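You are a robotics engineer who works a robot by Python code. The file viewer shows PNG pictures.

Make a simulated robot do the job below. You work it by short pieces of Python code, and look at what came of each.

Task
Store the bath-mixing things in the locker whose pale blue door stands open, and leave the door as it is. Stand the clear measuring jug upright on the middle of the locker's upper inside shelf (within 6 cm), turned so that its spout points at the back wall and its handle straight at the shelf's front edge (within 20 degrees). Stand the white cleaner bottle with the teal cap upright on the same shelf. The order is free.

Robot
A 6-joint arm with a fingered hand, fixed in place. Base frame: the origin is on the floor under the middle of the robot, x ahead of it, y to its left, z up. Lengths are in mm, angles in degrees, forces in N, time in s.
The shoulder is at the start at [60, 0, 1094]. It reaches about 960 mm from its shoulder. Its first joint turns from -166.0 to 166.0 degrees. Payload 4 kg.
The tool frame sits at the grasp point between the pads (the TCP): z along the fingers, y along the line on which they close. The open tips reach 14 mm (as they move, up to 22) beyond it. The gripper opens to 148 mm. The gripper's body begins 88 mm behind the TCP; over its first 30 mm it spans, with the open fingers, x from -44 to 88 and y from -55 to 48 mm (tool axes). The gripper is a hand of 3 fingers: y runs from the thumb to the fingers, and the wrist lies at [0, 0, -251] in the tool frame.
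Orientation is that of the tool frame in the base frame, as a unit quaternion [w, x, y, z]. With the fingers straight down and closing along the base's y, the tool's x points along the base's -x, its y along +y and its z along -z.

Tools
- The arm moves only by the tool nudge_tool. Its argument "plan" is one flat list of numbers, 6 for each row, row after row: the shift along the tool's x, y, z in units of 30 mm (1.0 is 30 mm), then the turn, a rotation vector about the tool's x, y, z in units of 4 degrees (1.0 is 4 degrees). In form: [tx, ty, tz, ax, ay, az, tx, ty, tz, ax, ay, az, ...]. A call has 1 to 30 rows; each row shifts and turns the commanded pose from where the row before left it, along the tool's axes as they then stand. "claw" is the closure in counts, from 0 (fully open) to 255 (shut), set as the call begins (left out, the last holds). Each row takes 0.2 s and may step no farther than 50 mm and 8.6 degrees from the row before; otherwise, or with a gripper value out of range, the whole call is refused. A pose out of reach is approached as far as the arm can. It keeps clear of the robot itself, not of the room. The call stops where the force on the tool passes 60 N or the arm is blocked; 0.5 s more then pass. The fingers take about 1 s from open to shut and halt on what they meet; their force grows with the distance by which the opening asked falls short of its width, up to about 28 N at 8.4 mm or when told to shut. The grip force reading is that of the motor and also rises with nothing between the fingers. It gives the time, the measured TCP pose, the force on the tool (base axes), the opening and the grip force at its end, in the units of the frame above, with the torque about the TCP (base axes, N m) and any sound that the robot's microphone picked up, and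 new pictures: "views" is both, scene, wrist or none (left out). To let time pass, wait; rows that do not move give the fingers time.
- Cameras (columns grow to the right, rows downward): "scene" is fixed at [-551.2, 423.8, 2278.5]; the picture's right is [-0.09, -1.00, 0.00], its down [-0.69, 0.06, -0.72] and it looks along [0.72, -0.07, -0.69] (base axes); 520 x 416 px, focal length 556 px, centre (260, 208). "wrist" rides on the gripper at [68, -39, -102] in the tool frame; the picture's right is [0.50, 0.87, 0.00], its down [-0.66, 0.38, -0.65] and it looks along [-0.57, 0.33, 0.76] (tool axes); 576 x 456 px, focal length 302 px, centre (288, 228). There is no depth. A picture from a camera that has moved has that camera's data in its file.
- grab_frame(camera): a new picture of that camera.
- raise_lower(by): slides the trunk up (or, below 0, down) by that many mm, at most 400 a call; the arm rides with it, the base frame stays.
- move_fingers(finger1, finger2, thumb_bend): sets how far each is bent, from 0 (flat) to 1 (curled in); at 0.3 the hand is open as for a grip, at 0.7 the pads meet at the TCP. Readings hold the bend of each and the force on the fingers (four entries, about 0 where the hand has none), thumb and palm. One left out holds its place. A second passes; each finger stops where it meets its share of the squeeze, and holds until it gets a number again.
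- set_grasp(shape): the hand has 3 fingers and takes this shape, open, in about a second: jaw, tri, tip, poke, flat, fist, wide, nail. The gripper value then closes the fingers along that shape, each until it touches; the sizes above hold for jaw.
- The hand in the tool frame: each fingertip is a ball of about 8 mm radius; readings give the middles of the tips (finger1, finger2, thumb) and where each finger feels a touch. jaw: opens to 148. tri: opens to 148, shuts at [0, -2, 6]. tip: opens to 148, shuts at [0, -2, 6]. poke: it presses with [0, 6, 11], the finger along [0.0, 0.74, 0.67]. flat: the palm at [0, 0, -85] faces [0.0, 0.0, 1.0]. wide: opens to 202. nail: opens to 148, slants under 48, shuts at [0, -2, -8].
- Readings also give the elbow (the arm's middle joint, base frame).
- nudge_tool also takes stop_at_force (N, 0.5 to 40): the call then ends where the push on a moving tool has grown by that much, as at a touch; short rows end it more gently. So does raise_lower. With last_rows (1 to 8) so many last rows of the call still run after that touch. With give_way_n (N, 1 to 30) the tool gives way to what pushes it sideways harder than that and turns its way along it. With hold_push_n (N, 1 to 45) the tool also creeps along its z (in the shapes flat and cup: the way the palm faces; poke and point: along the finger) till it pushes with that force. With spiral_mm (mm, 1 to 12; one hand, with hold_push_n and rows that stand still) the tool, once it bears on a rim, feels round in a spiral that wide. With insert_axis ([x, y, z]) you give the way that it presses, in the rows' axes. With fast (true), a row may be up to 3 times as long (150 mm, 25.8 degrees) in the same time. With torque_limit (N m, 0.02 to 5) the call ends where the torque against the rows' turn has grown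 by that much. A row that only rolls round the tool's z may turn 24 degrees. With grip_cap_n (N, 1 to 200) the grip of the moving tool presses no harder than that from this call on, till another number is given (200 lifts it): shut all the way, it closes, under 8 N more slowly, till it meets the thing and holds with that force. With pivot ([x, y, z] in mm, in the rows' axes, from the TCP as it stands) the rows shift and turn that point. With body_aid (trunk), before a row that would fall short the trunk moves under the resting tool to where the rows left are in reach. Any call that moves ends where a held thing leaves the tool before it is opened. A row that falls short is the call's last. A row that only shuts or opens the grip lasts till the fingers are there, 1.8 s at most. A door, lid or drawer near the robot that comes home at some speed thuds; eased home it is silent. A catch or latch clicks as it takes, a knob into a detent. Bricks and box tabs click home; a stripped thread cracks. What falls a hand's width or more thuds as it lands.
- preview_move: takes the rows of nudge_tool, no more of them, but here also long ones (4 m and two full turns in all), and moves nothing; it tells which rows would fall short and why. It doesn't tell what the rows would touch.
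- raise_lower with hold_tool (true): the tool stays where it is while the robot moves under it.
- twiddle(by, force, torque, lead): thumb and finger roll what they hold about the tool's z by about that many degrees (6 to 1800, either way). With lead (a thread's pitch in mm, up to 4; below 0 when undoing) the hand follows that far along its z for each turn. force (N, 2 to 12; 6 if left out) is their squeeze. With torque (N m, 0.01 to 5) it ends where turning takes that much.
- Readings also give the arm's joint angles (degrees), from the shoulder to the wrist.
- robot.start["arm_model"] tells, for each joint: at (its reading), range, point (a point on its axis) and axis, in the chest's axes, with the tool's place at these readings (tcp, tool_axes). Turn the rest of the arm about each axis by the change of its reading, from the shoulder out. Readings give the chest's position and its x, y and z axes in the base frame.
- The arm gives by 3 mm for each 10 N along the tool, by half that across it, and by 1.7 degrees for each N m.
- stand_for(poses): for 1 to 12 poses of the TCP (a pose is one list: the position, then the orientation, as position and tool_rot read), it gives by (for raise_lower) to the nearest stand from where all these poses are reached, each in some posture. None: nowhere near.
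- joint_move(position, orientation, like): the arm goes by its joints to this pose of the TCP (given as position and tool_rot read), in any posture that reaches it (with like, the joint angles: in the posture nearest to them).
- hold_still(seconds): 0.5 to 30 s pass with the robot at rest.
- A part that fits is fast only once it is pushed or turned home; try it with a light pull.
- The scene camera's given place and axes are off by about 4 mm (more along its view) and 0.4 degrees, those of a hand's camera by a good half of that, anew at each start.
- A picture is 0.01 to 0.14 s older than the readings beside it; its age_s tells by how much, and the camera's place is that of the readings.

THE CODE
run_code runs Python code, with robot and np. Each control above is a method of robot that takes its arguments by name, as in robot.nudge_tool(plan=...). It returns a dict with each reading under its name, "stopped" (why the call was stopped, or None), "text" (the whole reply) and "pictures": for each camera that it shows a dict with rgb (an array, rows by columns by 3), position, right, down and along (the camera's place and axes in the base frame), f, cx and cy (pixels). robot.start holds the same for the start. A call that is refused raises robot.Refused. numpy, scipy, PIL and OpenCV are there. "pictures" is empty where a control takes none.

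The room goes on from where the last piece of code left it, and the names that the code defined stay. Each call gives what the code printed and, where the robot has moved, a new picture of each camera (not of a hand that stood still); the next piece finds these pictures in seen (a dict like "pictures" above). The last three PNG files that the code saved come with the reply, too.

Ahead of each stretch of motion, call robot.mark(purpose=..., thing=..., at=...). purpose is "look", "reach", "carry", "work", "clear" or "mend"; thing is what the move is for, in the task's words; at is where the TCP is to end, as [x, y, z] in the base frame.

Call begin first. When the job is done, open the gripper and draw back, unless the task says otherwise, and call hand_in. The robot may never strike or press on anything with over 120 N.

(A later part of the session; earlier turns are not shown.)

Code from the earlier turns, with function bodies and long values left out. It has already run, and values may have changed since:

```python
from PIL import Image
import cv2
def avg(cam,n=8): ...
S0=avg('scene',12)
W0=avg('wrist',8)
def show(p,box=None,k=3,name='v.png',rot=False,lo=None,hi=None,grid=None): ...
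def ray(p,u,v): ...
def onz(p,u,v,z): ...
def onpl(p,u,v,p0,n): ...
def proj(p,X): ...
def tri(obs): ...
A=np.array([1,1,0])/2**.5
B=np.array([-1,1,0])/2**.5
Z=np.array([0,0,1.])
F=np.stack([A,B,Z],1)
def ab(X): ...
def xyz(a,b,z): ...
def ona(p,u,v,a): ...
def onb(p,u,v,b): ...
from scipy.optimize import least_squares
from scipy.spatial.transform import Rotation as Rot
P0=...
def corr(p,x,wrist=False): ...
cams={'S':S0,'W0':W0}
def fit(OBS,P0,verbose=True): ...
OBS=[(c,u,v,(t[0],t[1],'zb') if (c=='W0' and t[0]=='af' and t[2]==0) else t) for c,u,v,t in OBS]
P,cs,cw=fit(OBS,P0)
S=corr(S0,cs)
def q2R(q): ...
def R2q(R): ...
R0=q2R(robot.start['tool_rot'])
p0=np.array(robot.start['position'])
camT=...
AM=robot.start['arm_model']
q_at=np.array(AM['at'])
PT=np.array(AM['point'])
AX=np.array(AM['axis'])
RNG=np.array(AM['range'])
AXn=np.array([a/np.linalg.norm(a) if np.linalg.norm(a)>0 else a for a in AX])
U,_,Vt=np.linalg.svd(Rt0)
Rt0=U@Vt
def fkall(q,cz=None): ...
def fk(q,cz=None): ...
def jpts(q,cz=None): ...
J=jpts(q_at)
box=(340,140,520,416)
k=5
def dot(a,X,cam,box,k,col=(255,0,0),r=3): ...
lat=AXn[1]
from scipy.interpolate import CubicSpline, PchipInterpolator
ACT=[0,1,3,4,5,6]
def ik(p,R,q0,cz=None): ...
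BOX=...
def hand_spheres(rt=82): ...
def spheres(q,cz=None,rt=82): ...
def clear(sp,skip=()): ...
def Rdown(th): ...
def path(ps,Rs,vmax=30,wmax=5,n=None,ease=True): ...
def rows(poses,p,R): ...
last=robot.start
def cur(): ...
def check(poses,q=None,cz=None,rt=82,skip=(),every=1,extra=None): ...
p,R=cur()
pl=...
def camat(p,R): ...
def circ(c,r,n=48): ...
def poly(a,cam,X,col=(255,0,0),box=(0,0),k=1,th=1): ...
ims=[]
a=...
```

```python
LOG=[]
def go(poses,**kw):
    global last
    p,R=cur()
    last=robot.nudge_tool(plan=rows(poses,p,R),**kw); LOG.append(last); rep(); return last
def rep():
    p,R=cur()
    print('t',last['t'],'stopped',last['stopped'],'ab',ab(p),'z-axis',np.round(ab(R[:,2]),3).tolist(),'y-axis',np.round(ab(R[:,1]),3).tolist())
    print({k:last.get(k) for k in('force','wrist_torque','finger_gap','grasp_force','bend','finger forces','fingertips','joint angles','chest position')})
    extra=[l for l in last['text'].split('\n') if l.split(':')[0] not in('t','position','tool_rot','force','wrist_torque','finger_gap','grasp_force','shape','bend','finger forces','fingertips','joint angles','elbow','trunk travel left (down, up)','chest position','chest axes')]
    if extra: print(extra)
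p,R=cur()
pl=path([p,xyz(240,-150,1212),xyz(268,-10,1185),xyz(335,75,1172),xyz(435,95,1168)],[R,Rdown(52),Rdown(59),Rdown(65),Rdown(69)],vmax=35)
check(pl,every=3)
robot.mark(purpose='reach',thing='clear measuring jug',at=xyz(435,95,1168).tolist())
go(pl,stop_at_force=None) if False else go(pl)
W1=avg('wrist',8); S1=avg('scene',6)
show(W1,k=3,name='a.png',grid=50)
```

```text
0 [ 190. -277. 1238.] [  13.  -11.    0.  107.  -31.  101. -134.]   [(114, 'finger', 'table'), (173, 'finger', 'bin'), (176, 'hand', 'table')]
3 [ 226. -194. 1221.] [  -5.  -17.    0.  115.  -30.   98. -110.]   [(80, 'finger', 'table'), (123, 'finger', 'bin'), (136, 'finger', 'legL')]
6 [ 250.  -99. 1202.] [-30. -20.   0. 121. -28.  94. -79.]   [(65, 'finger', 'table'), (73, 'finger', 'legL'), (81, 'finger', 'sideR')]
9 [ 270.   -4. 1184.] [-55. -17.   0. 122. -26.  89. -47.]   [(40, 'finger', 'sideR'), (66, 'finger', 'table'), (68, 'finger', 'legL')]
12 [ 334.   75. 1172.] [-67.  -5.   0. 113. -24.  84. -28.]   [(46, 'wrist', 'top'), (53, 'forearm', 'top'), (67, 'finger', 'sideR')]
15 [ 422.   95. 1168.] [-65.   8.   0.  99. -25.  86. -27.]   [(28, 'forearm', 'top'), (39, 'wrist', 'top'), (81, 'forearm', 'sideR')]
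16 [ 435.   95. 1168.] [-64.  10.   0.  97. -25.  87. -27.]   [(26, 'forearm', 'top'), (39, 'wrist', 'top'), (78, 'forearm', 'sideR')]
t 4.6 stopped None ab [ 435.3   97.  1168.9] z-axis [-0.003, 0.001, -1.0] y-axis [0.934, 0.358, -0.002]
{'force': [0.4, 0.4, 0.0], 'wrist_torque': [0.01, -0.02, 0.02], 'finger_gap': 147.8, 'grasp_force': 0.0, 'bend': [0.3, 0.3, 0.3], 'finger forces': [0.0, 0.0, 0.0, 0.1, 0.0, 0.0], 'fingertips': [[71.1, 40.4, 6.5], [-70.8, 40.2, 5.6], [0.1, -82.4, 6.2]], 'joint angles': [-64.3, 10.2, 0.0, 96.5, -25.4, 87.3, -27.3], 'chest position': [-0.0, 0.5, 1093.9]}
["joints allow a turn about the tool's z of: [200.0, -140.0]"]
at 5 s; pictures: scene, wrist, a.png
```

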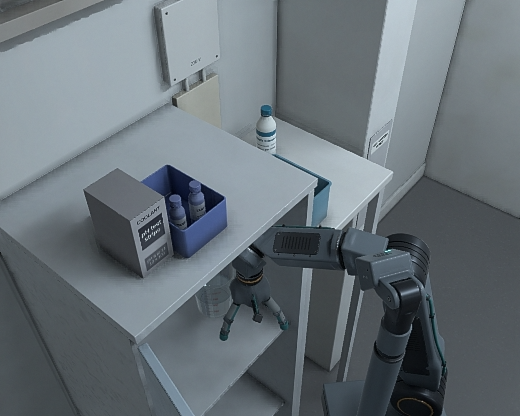

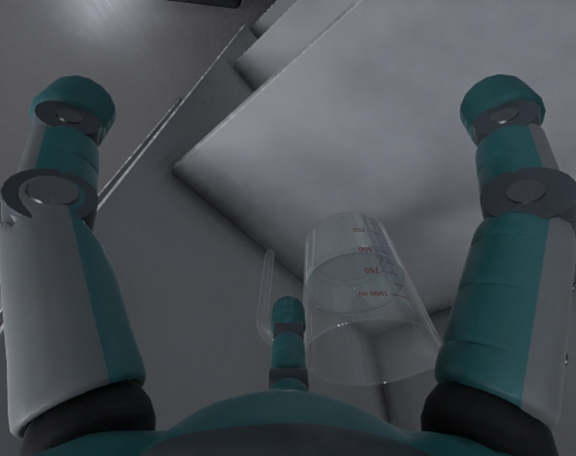

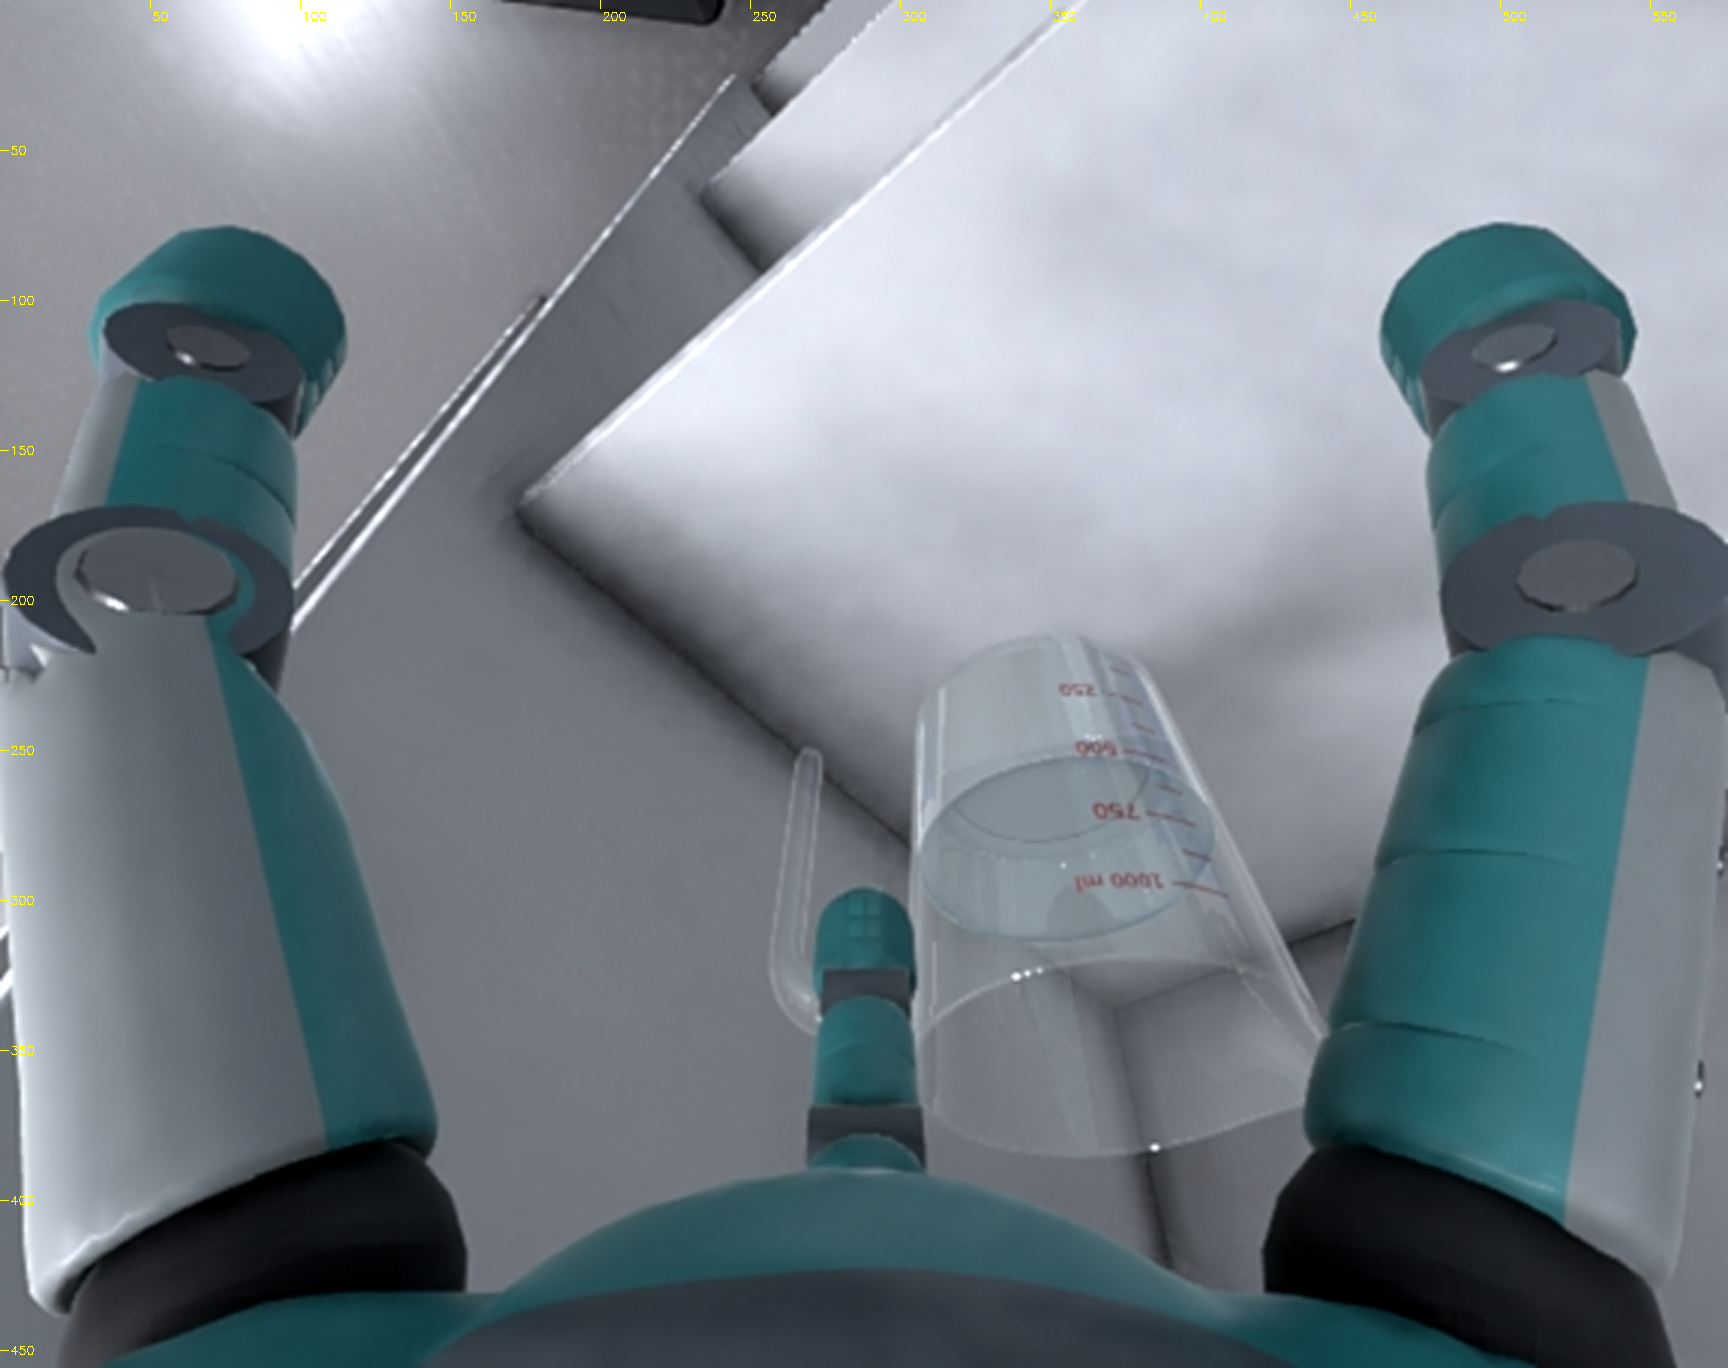

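```python
show(W1,(245,200,455,400),k=7,name='a.png',grid=10,lo=60,hi=170)
show(W1,(80,10,300,230),k=6,name='b.png',grid=10)
show(S1,(180,200,450,360),k=6,name='c.png',grid=20)
```

```text
at 5 s; pictures: a.png, b.png, c.png
```

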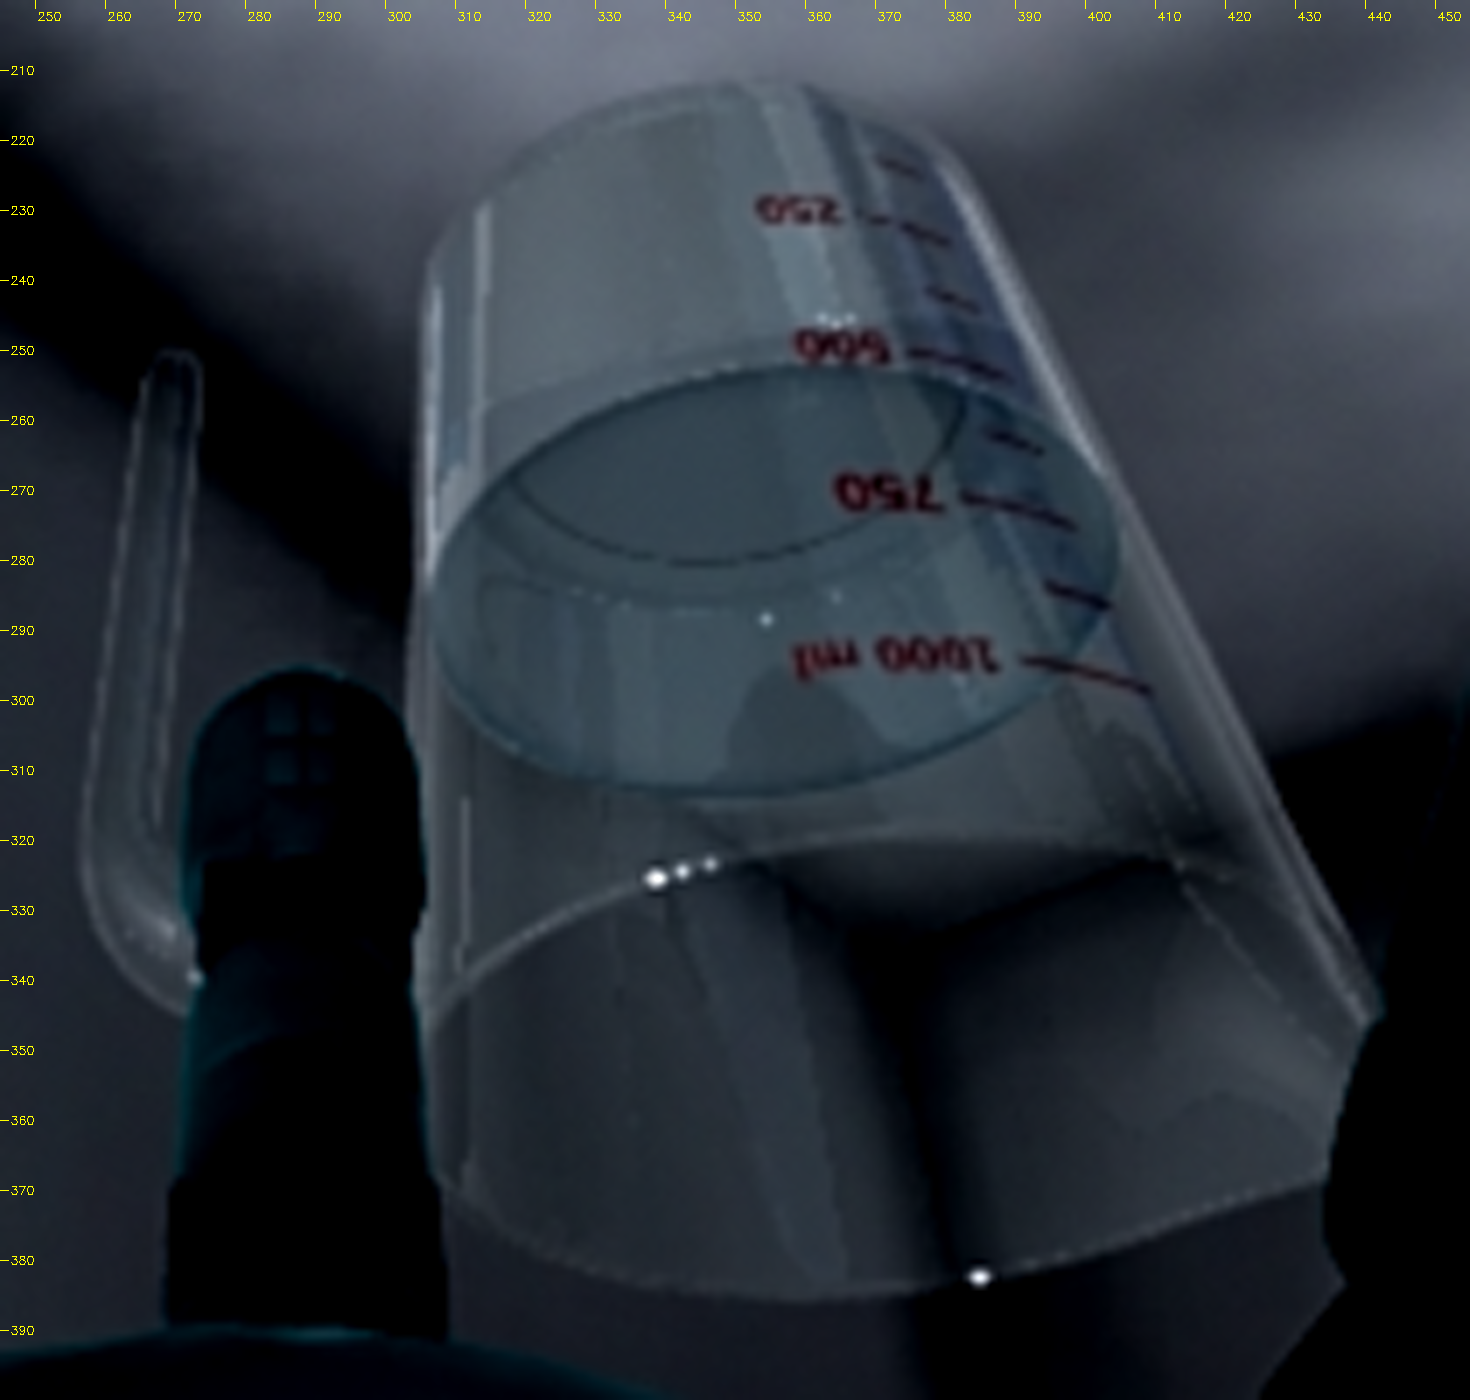

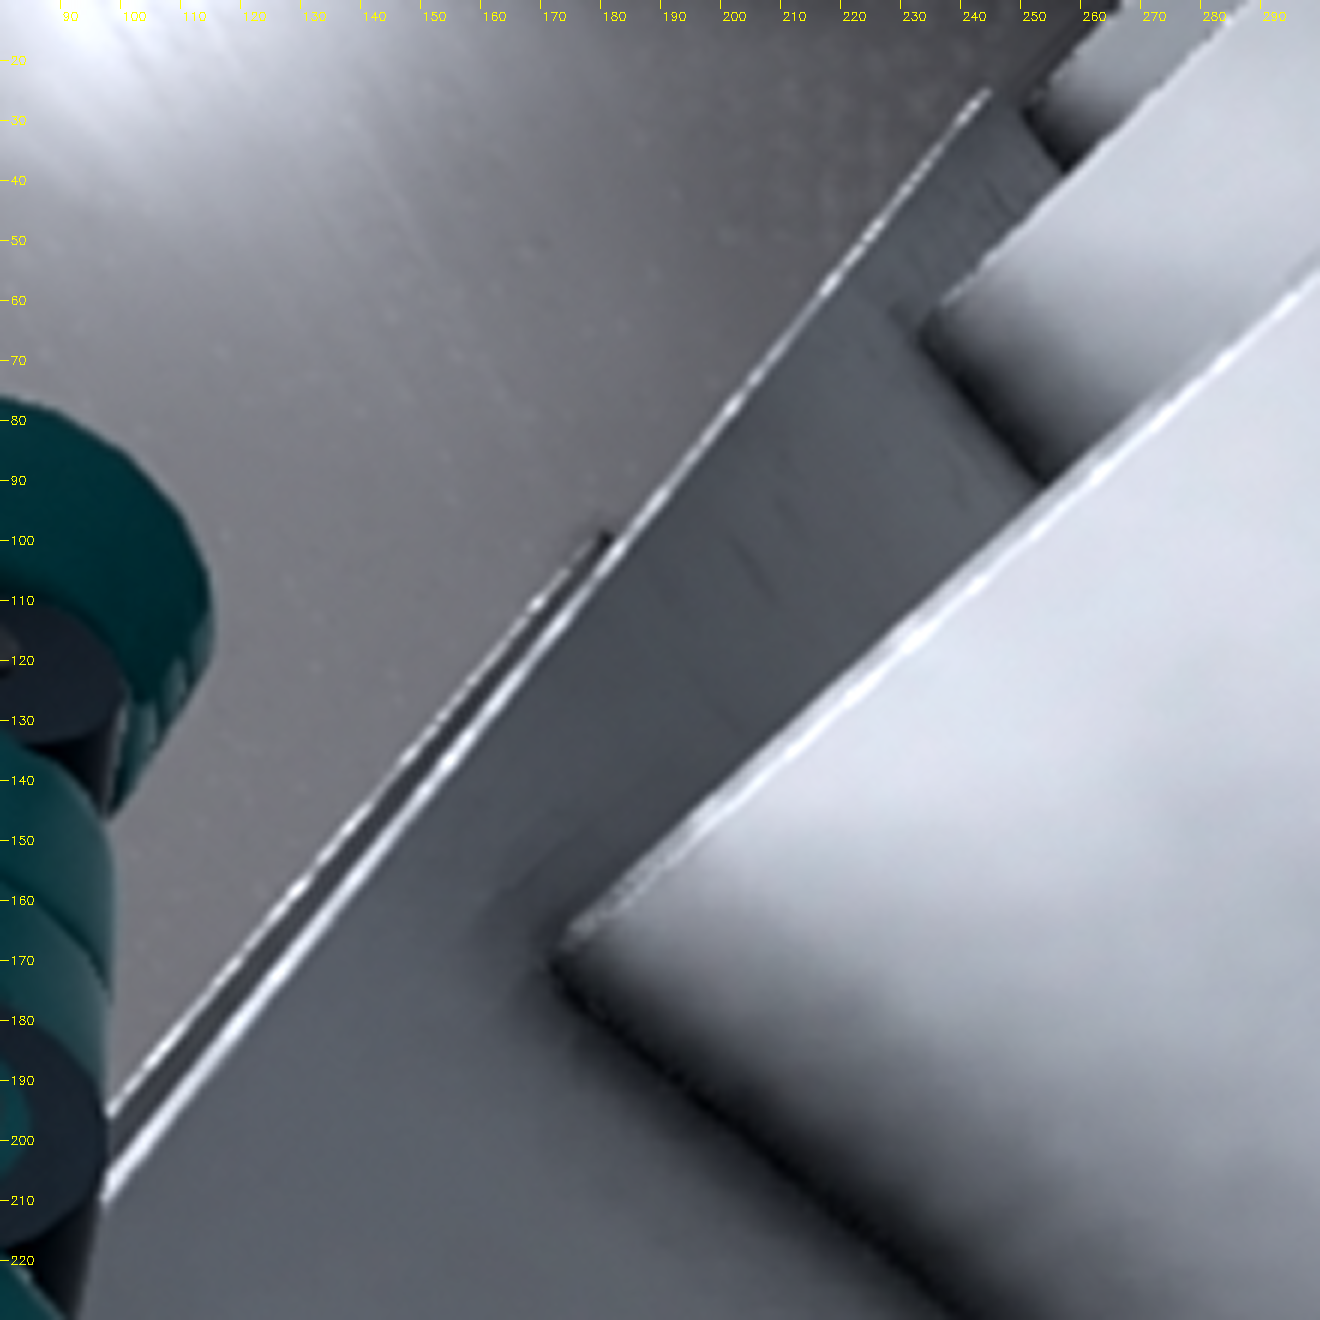

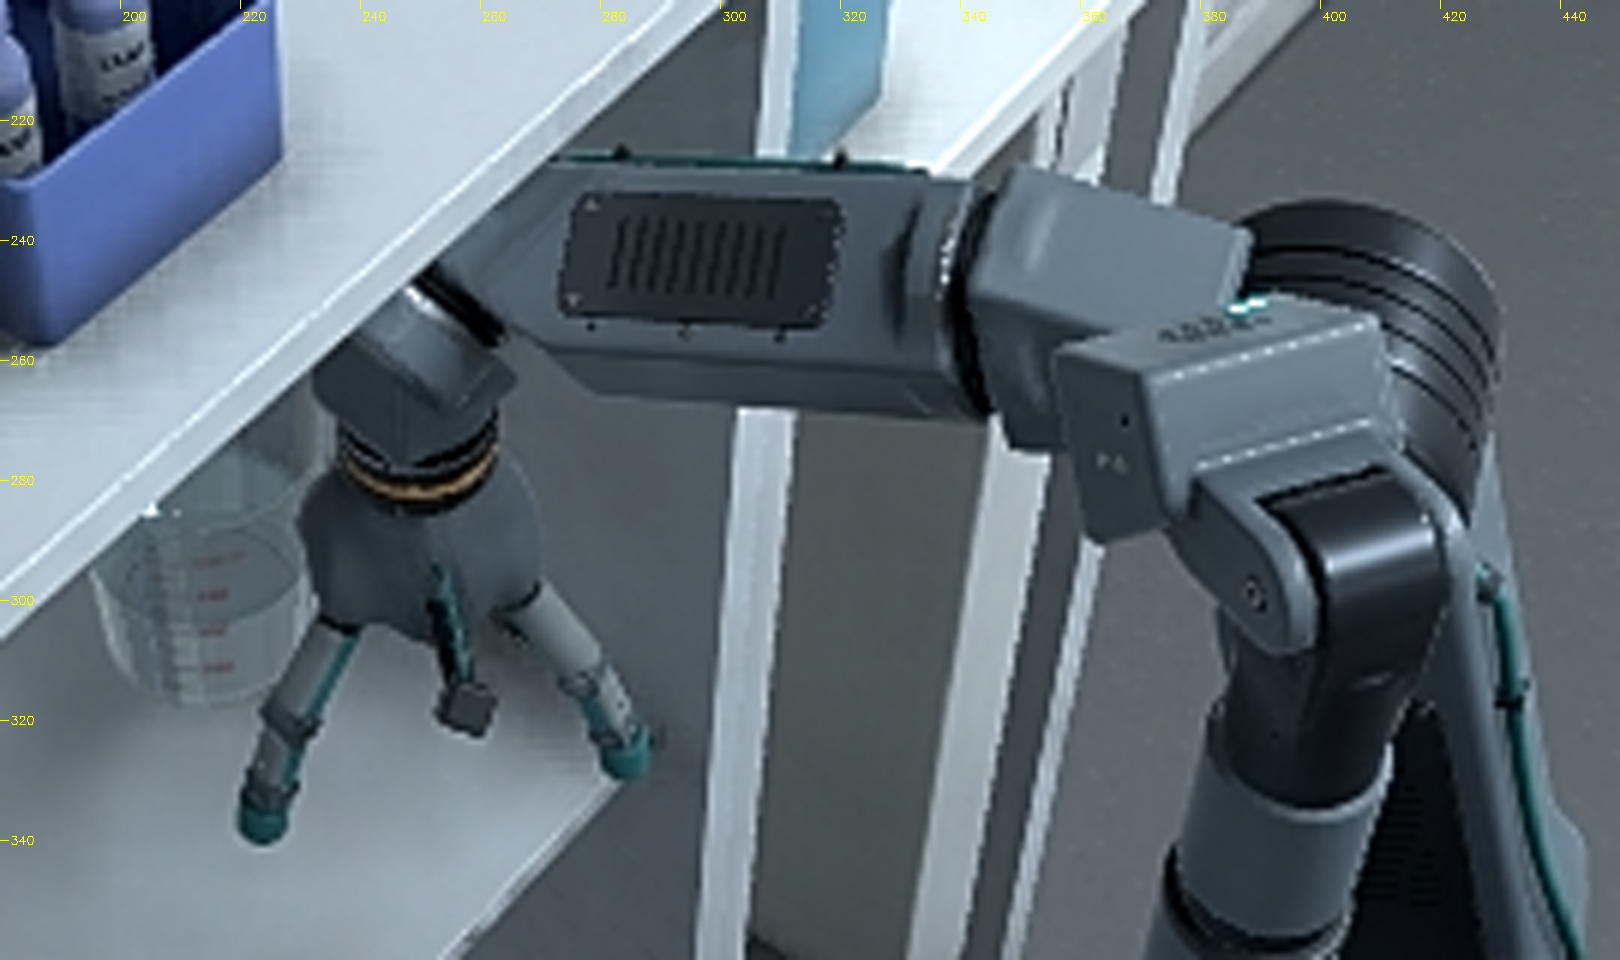

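```python
cams['W1']=W1
p,R=cur()
tipsW=[p+R@t for t in last['fingertips']]
print([proj(S,t) for t in tipsW],proj(S,W1['position']))
KNOWN=[('S',223.8,336.5,tipsW[0]),('S',284.3,326,tipsW[2]),('S',401,234.5,p0+R0@robot.start['fingertips'][1])]
def z7(x,y): return (245+x/7,200+y/7)
def z14(x,y): return (180+x/14,250+y/14)
CIRC=[]
for x,y in((432,262),(480,190),(560,128),(660,90),(760,77),(860,97),(935,135)): CIRC.append(('W1',)+z7(x,y)+('ja','jb','zS1','jr0'))
for x,y in((430,600),(480,505),(600,415),(800,365),(980,390),(1080,455),(1118,545),(1075,655),(950,745),(740,797),(560,772),(460,700)): CIRC.append(('W1',)+z7(x,y)+('ja','jb','jzw','jrw'))
for x,y in((440,1003),(550,922),(655,877),(800,843),(950,832),(1100,845),(440,1178),(550,1258),(680,1293),(810,1302),(980,1279)): CIRC.append(('W1',)+z7(x,y)+('ja','jb','jz1','jr1'))
for x,y in((290,865),(380,935),(480,950),(600,925),(700,850)): CIRC.append(('S',)+z14(x,y)+('ja','jb','zS1','jr0'))
for x,y in((230,640),(320,720),(470,757),(600,730),(700,650),(560,360),(670,415)): CIRC.append(('S',)+z14(x,y)+('ja','jb','jzw','jrw'))
for x,y in((450,540),(538,524),(640,478),(720,405),(755,300)): CIRC.append(('S',)+z14(x,y)+('ja','jb','jz1','jr1'))
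OBS+=[('W1',171.8,169.5,('aS','bRi','zS1')),('W1',233.3,65.7,('aS','bRi','zS2')),('W1',240,229,(None,'bRi','zS1')),('W1',299,280,(None,'bRi','zS1')),('W1',372,336,('aB','bRi','zS1')),('W1',450,307,('aB',None,'zS1')),('W1',390,420,('aB','bRi',None)),
 ('W1',98,210.5,('af','bRi',None)),('W1',245,25.5,('af','bRi',None)),('W1',300,57.5,('aS',None,'zS1')),
 ('W1',269.3,251.5,('ha','hb','hz')),('S',247.8,295.5,('ha','hb','hz')),('W1',262.3,315,('ha2','hb2',None)),('S',248,280,('ha2','hb2',None))]
P0.update(ja=621,jb=40,jr0=48,jzw=1060,jrw=50,jz1=1130,jr1=55,aB=805,ha=560,hb=-30,hz=1030,ha2=560,hb2=-30)
def fit2(verbose=True):
    names=list(P0)
    def un(x): return dict(zip(names,x[:len(names)])),x[len(names):len(names)+6],x[len(names)+6:]
    def res(x):
        P,cs,cw=un(x); Fy=Rot.from_euler('z',P['yaw'],degrees=True).as_matrix()@F
        C={k:corr(p,cs if k[0]=='S' else cw) for k,p in cams.items()}
        r=[]
        for c,u,v,t in OBS:
            X=np.array([0 if e is None else (P[e] if isinstance(e,str) else e) for e in t],float)
            if None in t:
                d=np.array([e is None for e in t],float)
                o,dr=ray(C[c],u,v); n=np.cross(Fy@X-o,Fy@d); n/=np.linalg.norm(n)
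                r.append(dr@n*C[c]['f']/0.6)
            else: r+=list((proj(C[c],Fy@X)-[u,v])/0.6)
        for c,u,v,a_,b_,z_,r_ in CIRC:
            cen=Fy@[P[a_],P[b_],P[z_]]
            g=lambda u,v: np.linalg.norm(onz(C[c],u,v,P[z_])-cen)-P[r_]
            g0=g(u,v); r.append(g0/np.hypot(g(u+.5,v)-g0,g(u,v+.5)-g0)*.5/0.6)
        for c,u,v,X in KNOWN: r+=list((proj(C[c],X)-[u,v])/1.0)
        r+=list(cs/[.25,.25,.25,3,3,5])+list(cw/[.15,.15,.15,1.5,1.5,2.5])
        r+=[(P[k]-P0[k])/300 for k in names]
        return np.array(r)
    sol=least_squares(res,np.r_[[P.get(k,P0[k]) for k in names],cs,cw],loss='soft_l1')
    sd=np.sqrt(np.diag(np.linalg.inv(sol.jac.T@sol.jac)))
    P_,cs_,cw_=un(sol.x)
    print(', '.join('%s %.1f±%.1f'%(k,P_[k],s) for k,s in zip(names,sd))); print(np.round(cs_,2).tolist(),np.round(cw_,2).tolist()); 
    if verbose: print(np.round(sol.fun[:-len(names)],1))
    return P_,cs_,cw_
P,cs,cw=fit2()
S=corr(S0,cs)
for h in(('ha','hb'),('ha2','hb2')):
    d=np.array([P[h[0]]-P['ja'],P[h[1]]-P['jb']]); print('handle angle',np.degrees(np.arctan2(-d[0],-d[1])),np.linalg.norm(d))
```

```text
[array([225. , 335.7]), array([245.6, 289.9]), array([283.9, 325.5])] [258.1 316. ]
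yaw 0.1±0.2, af 390.0±1.5, bRi -48.7±2.3, bRo -71.0±2.0, bLo 439.3±2.3, H 1529.6±3.5, at 379.0±2.4, bTR -61.9±3.5, bTL 434.4±2.4, Hc 1508.8±3.7, aT 392.1±2.1, bTl -88.7±2.8, bTr -480.4±4.0, zT 1269.8±2.4, zTu 1243.3±2.3, aL 405.0±1.9, bl1 -473.3±2.1, bl2 -444.1±2.0, bl3 -118.7±2.8, bl4 -87.8±2.6, aP 508.9±2.7, bP -518.0±3.3, aS 420.7±1.6, zS1 996.2±3.0, zS2 537.3±4.4, aW 819.5±3.9, zb 81.0±8.4, ja 619.6±2.3, jb 36.7±2.2, jr0 49.6±1.3, jzw 1063.8±2.9, jrw 51.8±0.5, jz1 1141.6±2.6, jr1 59.6±0.6, aB 837.0±3.7, ha 556.2±7.1, hb -33.0±7.2, hz 1016.4±10.5, ha2 574.1±22.8, hb2 -54.6±23.1
[0.29, -0.12, 0.17, 1.86, -2.63, -1.75] [0.08, -0.1, 0.05, 0.54, -1.36, 1.02]
[ 0.5 -0.6 -0.   0.1 -0.3  0.6  0.3 -0.5 -0.6 -0.3  0.2  0.1  0.  -0.1
 -0.5  0.4 -0.7  0.3  0.5  0.5  0.7 -0.4 -0.3 -0.3 -1.  -0.  -0.1  0.2
 -0.4 -0.2 -0.1  1.2  0.5 -0.  -0.5  0.9  0.   0.2 -1.2 -2.1  0.5  0.4
 -0.4  0.1  0.6  0.4 -0.5 -0.2  0.5 -0.9  0.4  0.1  1.5  0.3 -0.4  0.
  0.6 -0.4 -0.5  0.3  0.1  0.6 -0.4  0.1 -0.2 -0.2 -0.2 -0.  -0.7 -0.3
 -0.6 -0.2  0.5  0.4 -0.   0.1 -0.7 -0.   4.1  0.2 -1.4  0.7  3.5 -1.7
  1.4 -0.5 -0.4  0.5 -0.7  0.9  0.2 -0.   0.4 -0.2  0.  -0.   0.5 -0.7
 -0.7 -0.4  0.6  0.4  1.3  0.5 -1.1 -0.5  0.1  0.3  0.2  0.2 -0.4 -0.9
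 -0.   1.   0.8  0.7  0.5  0.6  0.2 -0.5 -1.5 -2.5  0.   1.   1.2 -0.5
 -0.8 -0.2 -0.6 -0.5 -0.2 -0.  -0.6 -0.1  0.5  0.4 -1.6 -1.5  0.4  0.2
  0.1  0.1 -0.8  0.2 -0.2 -1.4  0.   1.1  0.6  1.2 -0.5  0.7  0.6 -0.9
 -0.4  0.5 -0.7  0.3  0.4 -0.9  0.4]
handle angle 42.285125547232504 94.15443092680626
handle angle 26.494383699959993 101.9174162793179
at 5 s; pictures: none, as the robot has not moved
```

```python
Wc=corr(W1,cw)
def pol(X):
    d=ab(X)[:2]-[P['ja'],P['jb']]; return round(np.degrees(np.arctan2(-d[0],-d[1]))%360,1),round(np.linalg.norm(d),1),round(X[2])
def oncone(c,u,v,near=True):
    o,d=ray(c,u,v); ts=np.linspace(50,2500,24501); X=o+ts[:,None]*d; Y=X@F
    g=np.hypot(Y[:,0]-P['ja'],Y[:,1]-P['jb'])-(P['jr0']+(Y[:,2]-P['zS1'])*(P['jr1']-P['jr0'])/(P['jz1']-P['zS1']))
    i=np.where(np.diff(np.sign(g))!=0)[0]
    return X[i[0 if near else -1]] if len(i) else np.zeros(3)
for x,y in((1025,660),(1152,692),(962,497),(1077,527),(908,353),(1012,381),(1048,588),(1112,607)): print('mark',pol(oncone(Wc,*z7(x,y))))
for x,y in((980,1279),(1080,1257),(1150,1235),(1240,1205),(1325,1180),(1100,845),(1180,862),(1240,880),(1300,925),(1378,1005)): print('rim',pol(onz(Wc,*z7(x,y),P['jz1'])))
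for z in(1120,1127,1134): print('handle top',z,pol(onz(S,244,272.7,z)),pol(onz(S,236,272.3,z)),pol(onz(Wc,270,336,z)))
for z in(1015,1025,1035): print('handle end',z,pol(onz(S,247.8,295.5,z)),pol(onz(Wc,269.3,251.5,z)))
```

```text
mark (np.float64(143.4), np.float64(57.8), 1116)
mark (np.float64(162.3), np.float64(57.8), 1115)
mark (np.float64(143.1), np.float64(56.0), 1089)
mark (np.float64(162.1), np.float64(55.9), 1088)
mark (np.float64(143.1), np.float64(54.1), 1061)
mark (np.float64(162.4), np.float64(53.9), 1059)
mark (np.float64(151.1), np.float64(56.9), 1103)
mark (np.float64(161.9), np.float64(56.9), 1102)
rim (np.float64(283.1), np.float64(58.5), 1142)
rim (np.float64(269.1), np.float64(59.2), 1142)
rim (np.float64(258.9), np.float64(59.9), 1142)
rim (np.float64(246.6), np.float64(62.9), 1142)
rim (np.float64(237.5), np.float64(68.4), 1142)
rim (np.float64(144.1), np.float64(59.6), 1142)
rim (np.float64(153.8), np.float64(59.8), 1142)
rim (np.float64(161.8), np.float64(60.3), 1142)
rim (np.float64(174.5), np.float64(59.1), 1142)
rim (np.float64(196.4), np.float64(61.5), 1142)
handle top 1120 (np.float64(44.0), np.float64(83.9), 1120) (np.float64(40.4), np.float64(62.7), 1120) (np.float64(37.4), np.float64(87.9), 1120)
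handle top 1127 (np.float64(47.9), np.float64(83.7), 1127) (np.float64(45.8), np.float64(62.3), 1127) (np.float64(45.4), np.float64(87.6), 1127)
handle top 1134 (np.float64(51.9), np.float64(84.0), 1134) (np.float64(51.1), np.float64(62.6), 1134) (np.float64(53.4), np.float64(89.1), 1134)
handle end 1015 (np.float64(42.2), np.float64(92.5), 1015) (np.float64(41.9), np.float64(93.4), 1015)
handle end 1025 (np.float64(46.9), np.float64(92.1), 1025) (np.float64(48.0), np.float64(93.6), 1025)
handle end 1035 (np.float64(51.7), np.float64(92.2), 1035) (np.float64(54.1), np.float64(94.8), 1035)
at 5 s; pictures: none, as the robot has not moved
```

```python
BOX['sideR']=([388,-71,0],[840,-48,1510]); BOX['shelf']=([420,-48,975],[840,420,996]); BOX['back']=([828,-71,0],[900,441,1531]); BOX['wall']=([830,-2000,0],[900,1000,2500])
p,R=cur()
pl=path([p,xyz(530,66,1174),xyz(619.5,37,1175)],[R,Rdown(71),Rdown(72)],vmax=25)
q=check(pl)
q=check(path([xyz(619.5,37,1175),xyz(619.5,37,1122)],[Rdown(72)]*2,vmax=20),q)
q=check(path([xyz(619.5,37,1140),xyz(622,185,1140)],[Rdown(72),Rdown(118)],vmax=20),q,every=3)
for t in (0,): 
    J=jpts(ik(xyz(619.5,37,1122),Rdown(72),last['joint angles'])[0]); print(ab(J))
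box=(180,200,450,360);k=6
a=show(S1,box,k=k); qn=last['joint angles']; J=jpts(qn); lat=fkall(qn)[3][0]@AXn[3]; up=np.cross(AXn[4]@fkall(qn)[3][0].T,lat)
for t in(0,.3,.6,1):
    X=J[4]+(J[5]-J[4])*t; dot(a,X,S,box,k)
    for s in(-50,-40,-30): dot(a,X-lat*s,S,box,k,(255,255,0),2); dot(a,X-lat*s+Z*25,S,box,k,(0,255,255),2)
Image.fromarray(a).save('a.png')
```

```text
0 [ 443.   94. 1169.] [-64.  11.   0.  95. -26.  88. -28.]   [(23, 'forearm', 'top'), (38, 'wrist', 'top'), (74, 'forearm', 'sideR')]
1 [ 460.   89. 1171.] [-62.  13.   0.  92. -26.  89. -29.]   [(18, 'forearm', 'top'), (37, 'wrist', 'top'), (66, 'forearm', 'sideR')]
2 [ 482.   82. 1172.] [-61.  16.   0.  87. -27.  91. -31.]   [(16, 'forearm', 'top'), (35, 'wrist', 'top'), (56, 'forearm', 'sideR')]
3 [ 505.   74. 1173.] [-59.  19.   0.  83. -28.  93. -33.]   [(12, 'forearm', 'top'), (34, 'wrist', 'top'), (47, 'forearm', 'sideR')]
4 [ 527.   67. 1174.] [-58.  22.   0.  78. -29.  96. -35.]   [(13, 'forearm', 'top'), (33, 'wrist', 'top'), (39, 'forearm', 'sideR')]
5 [ 550.   60. 1174.] [-56.  26.   0.  72. -30.  99. -38.]   [(16, 'forearm', 'top'), (31, 'forearm', 'sideR'), (33, 'wrist', 'top')]
6 [ 572.   52. 1175.] [-55.  29.   0.  66. -32. 102. -40.]   [(21, 'forearm', 'top'), (24, 'forearm', 'sideR'), (33, 'wrist', 'top')]
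7 [ 595.   45. 1175.] [-54.  33.   0.  59. -34. 106. -43.]   [(17, 'forearm', 'sideR'), (29, 'finger', 'sideR'), (30, 'forearm', 'top')]
8 [ 612.   40. 1175.] [-53.  36.   0.  53. -35. 110. -45.]   [(11, 'forearm', 'sideR'), (24, 'finger', 'sideR'), (32, 'wrist', 'top')]
9 [ 619.   37. 1175.] [-53.  38.   0.  50. -37. 112. -47.]   [(8, 'forearm', 'sideR'), (21, 'finger', 'sideR'), (25, 'elbow', 'sideR')]
0 [ 619.   37. 1169.] [-53.  38.   0.  52. -36. 110. -46.]   [(8, 'forearm', 'sideR'), (21, 'finger', 'sideR'), (26, 'elbow', 'sideR')]
1 [ 619.   37. 1157.] [-53.  38.   0.  54. -34. 107. -44.]   [(8, 'forearm', 'sideR'), (21, 'finger', 'sideR'), (27, 'elbow', 'sideR')]
2 [ 619.   37. 1140.] [-53.  37.   0.  58. -32. 102. -42.]   [(8, 'forearm', 'sideR'), (21, 'finger', 'sideR'), (28, 'elbow', 'sideR')]
3 [ 619.   37. 1128.] [-53.  37.   0.  60. -30.  99. -41.]   [(8, 'forearm', 'sideR'), (21, 'finger', 'sideR'), (28, 'elbow', 'sideR')]
4 [ 619.   37. 1122.] [-53.  37.   0.  61. -30.  98. -40.]   [(8, 'forearm', 'sideR'), (21, 'finger', 'sideR'), (28, 'elbow', 'sideR')]
0 [ 620.   42. 1140.] [-53.  38.   0.  58. -32. 102. -40.]   [(11, 'forearm', 'sideR'), (25, 'finger', 'sideR'), (28, 'elbow', 'sideR')]
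3 [ 620.   82. 1140.] [-57.  39.   0.  54. -33. 104. -25.]   [(31, 'elbow', 'sideR'), (33, 'forearm', 'sideR'), (53, 'finger', 'sideR')]
6 [ 621.  126. 1140.] [-61.  42.   0.  50. -34. 108.  -9.]   [(39, 'elbow', 'sideR'), (57, 'forearm', 'sideR'), (67, 'wrist', 'top')]
9 [ 622.  169. 1140.] [-65.  46.   0.  42. -37. 113.   6.]   [(53, 'elbow', 'sideR'), (67, 'wrist', 'top'), (74, 'forearm', 'top')]
11 [ 622.  185. 1140.] [-66.  47.   0.  39. -38. 115.  11.]   [(59, 'elbow', 'sideR'), (67, 'wrist', 'top'), (74, 'forearm', 'top')]
[[  42.9  -42.3  928.3]
 [  42.9  -42.4 1094.3]
 [ 113.7  -32.6 1187.8]
 [ 308.6   -5.9 1382.8]
 [ 412.     8.3 1404.9]
 [ 619.6   36.9 1372.7]
 [ 619.6   37.  1302.7]]
at 5 s; pictures: v.png, a.png
```

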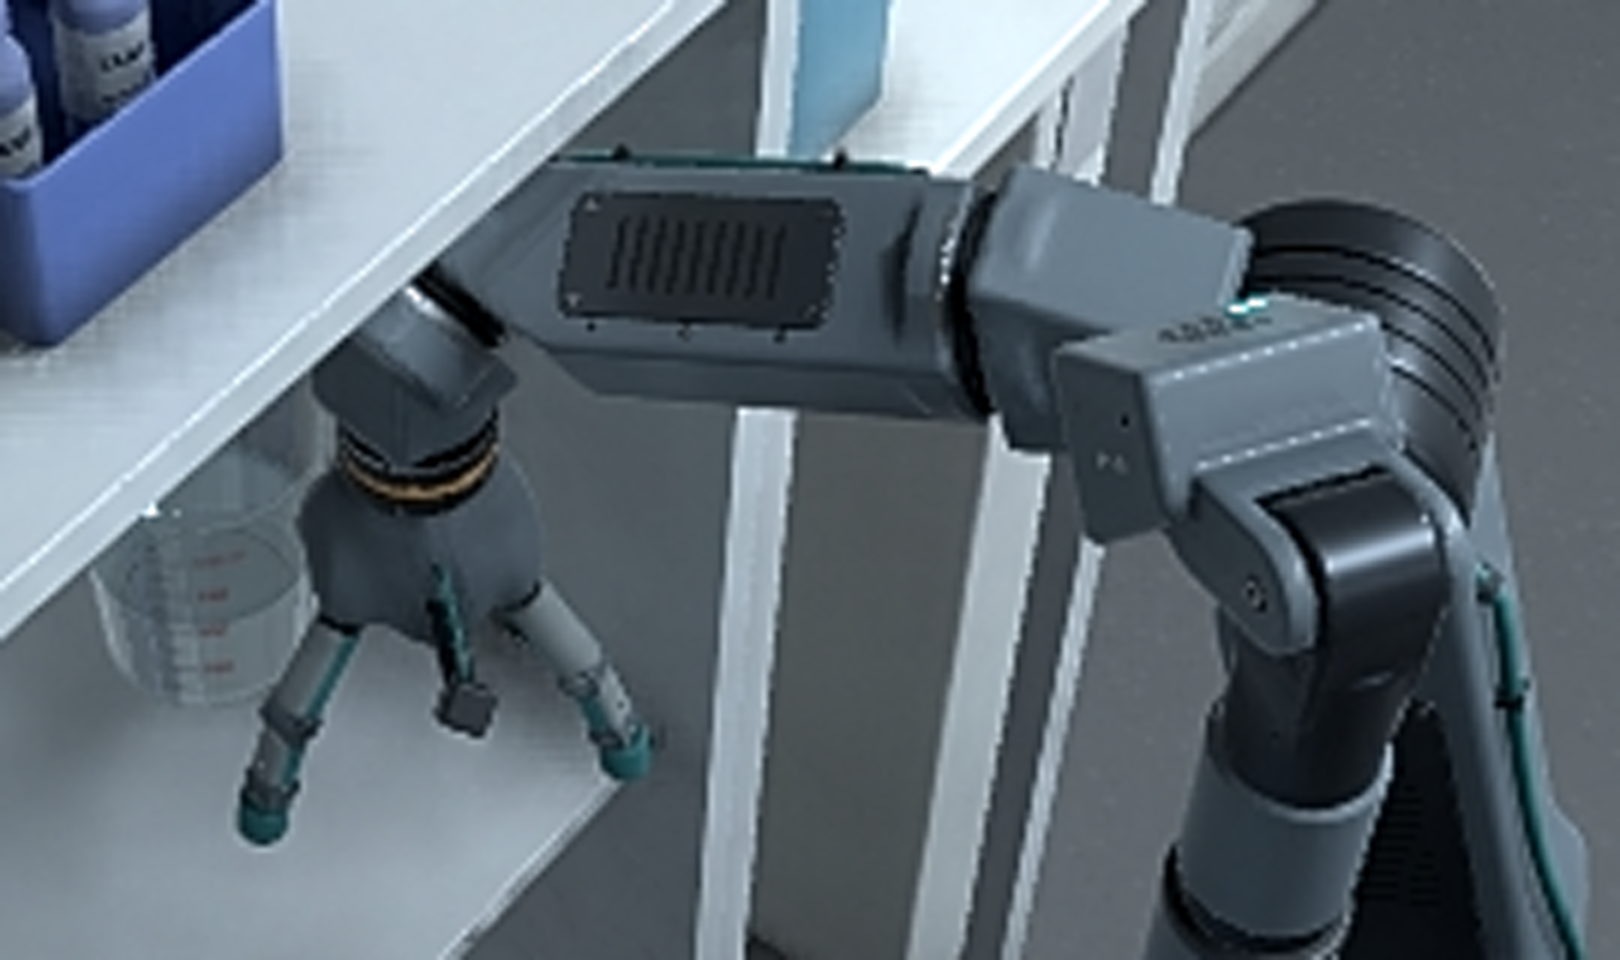

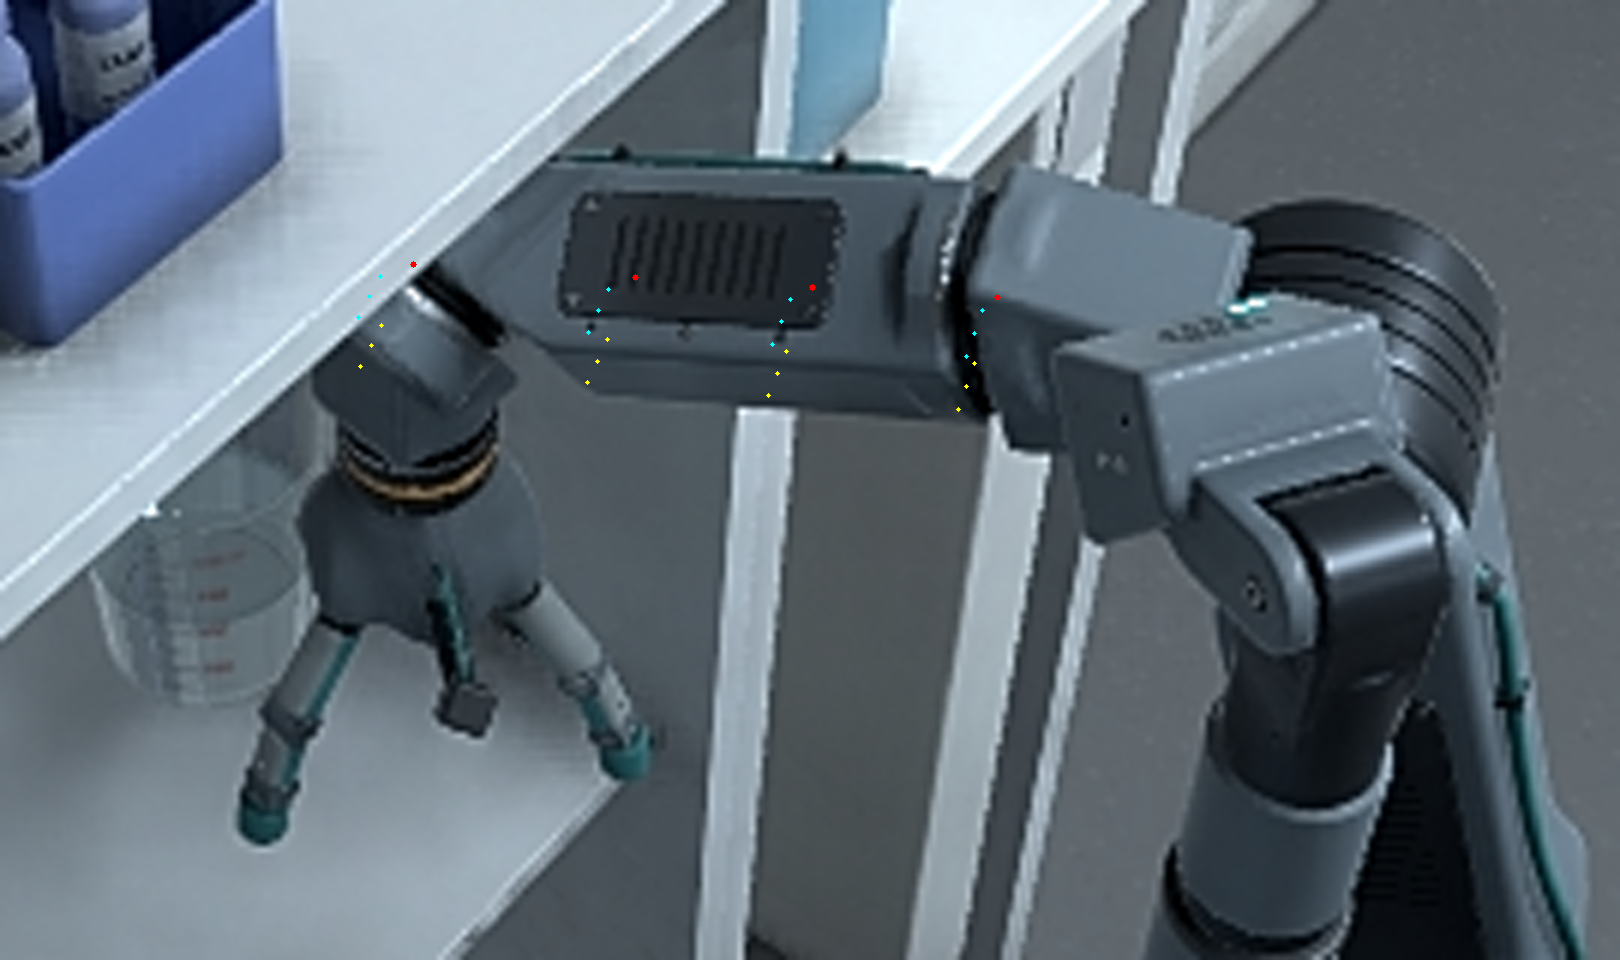

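```python
def lean(R,da,db):  # move the wrist by (da,db) mm
    v=A*da+B*db; return Rot.from_rotvec(np.cross(Z,v)/251).as_matrix()@R
RJ=lean(Rdown(72),-8,14)
p,R=cur()
pl=path([p,xyz(525,68,1168),xyz(618,39,1170)],[R,lean(Rdown(70.5),-6,7),RJ],vmax=22)
q=check(pl,every=2)
print([np.round(ab(pl[-1][0]+RJ@t)) for t in last['fingertips']])
robot.mark(purpose='reach',thing='clear measuring jug',at=xyz(619.5,37,1132).tolist())
go(pl)
W2=avg('wrist',8); S2=avg('scene',6)
a=show(W2,k=3,name='a.png',grid=50); c=corr(W2,cw)
for z,r in((P['zS1'],P['jr0']),(P['jzw'],P['jrw']),(P['jz1'],P['jr1'])): poly(a,c,circ(xyz(P['ja'],P['jb'],z),r),k=3)
Image.fromarray(a).save('a.png')
show(S2,(180,160,450,360),k=6,name='c.png',grid=20)
```

```text
0 [ 442.   95. 1169.] [-64.  11.   0.  95. -26.  88. -28.]   [(24, 'forearm', 'top'), (39, 'wrist', 'top'), (75, 'forearm', 'sideR')]
2 [ 477.   83. 1168.] [-62.  15.   0.  90. -27.  89. -30.]   [(19, 'forearm', 'top'), (39, 'wrist', 'top'), (62, 'forearm', 'sideR')]
4 [ 517.   71. 1168.] [-59.  20.   0.  82. -29.  92. -32.]   [(16, 'forearm', 'top'), (39, 'wrist', 'top'), (48, 'forearm', 'sideR')]
6 [ 556.   58. 1168.] [-57.  26.   0.  73. -32.  96. -35.]   [(19, 'forearm', 'top'), (36, 'forearm', 'sideR'), (39, 'wrist', 'top')]
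8 [ 596.   46. 1169.] [-55.  32.   0.  62. -35. 102. -39.]   [(25, 'forearm', 'sideR'), (30, 'finger', 'sideR'), (30, 'forearm', 'top')]
10 [ 618.   39. 1170.] [-55.  36.   0.  54. -37. 107. -42.]   [(19, 'forearm', 'sideR'), (23, 'finger', 'sideR'), (36, 'elbow', 'sideR')]
[array([ 635.,  119., 1160.]), array([ 678.,  -16., 1169.]), array([ 540.,   13., 1163.])]
t 7.3 stopped None ab [ 619.6   36.6 1169.1] z-axis [0.032, -0.053, -0.998] y-axis [0.951, 0.31, 0.014]
{'force': [-0.8, 0.2, 0.2], 'wrist_torque': [0.0, 0.03, 0.01], 'finger_gap': 147.8, 'grasp_force': 0.1, 'bend': [0.3, 0.3, 0.3], 'finger forces': [0.0, 0.0, 0.0, 0.0, 0.0, 0.1], 'fingertips': [[71.1, 40.4, 6.5], [-70.8, 40.2, 5.6], [0.1, -82.4, 6.2]], 'joint angles': [-54.2, 36.0, 0.0, 55.1, -36.9, 106.1, -42.2], 'chest position': [0.5, 1.0, 1093.9]}
["joints allow a turn about the tool's z of: [210.0, -130.0]"]
at 7 s; pictures: scene, wrist, a.png, c.png
```

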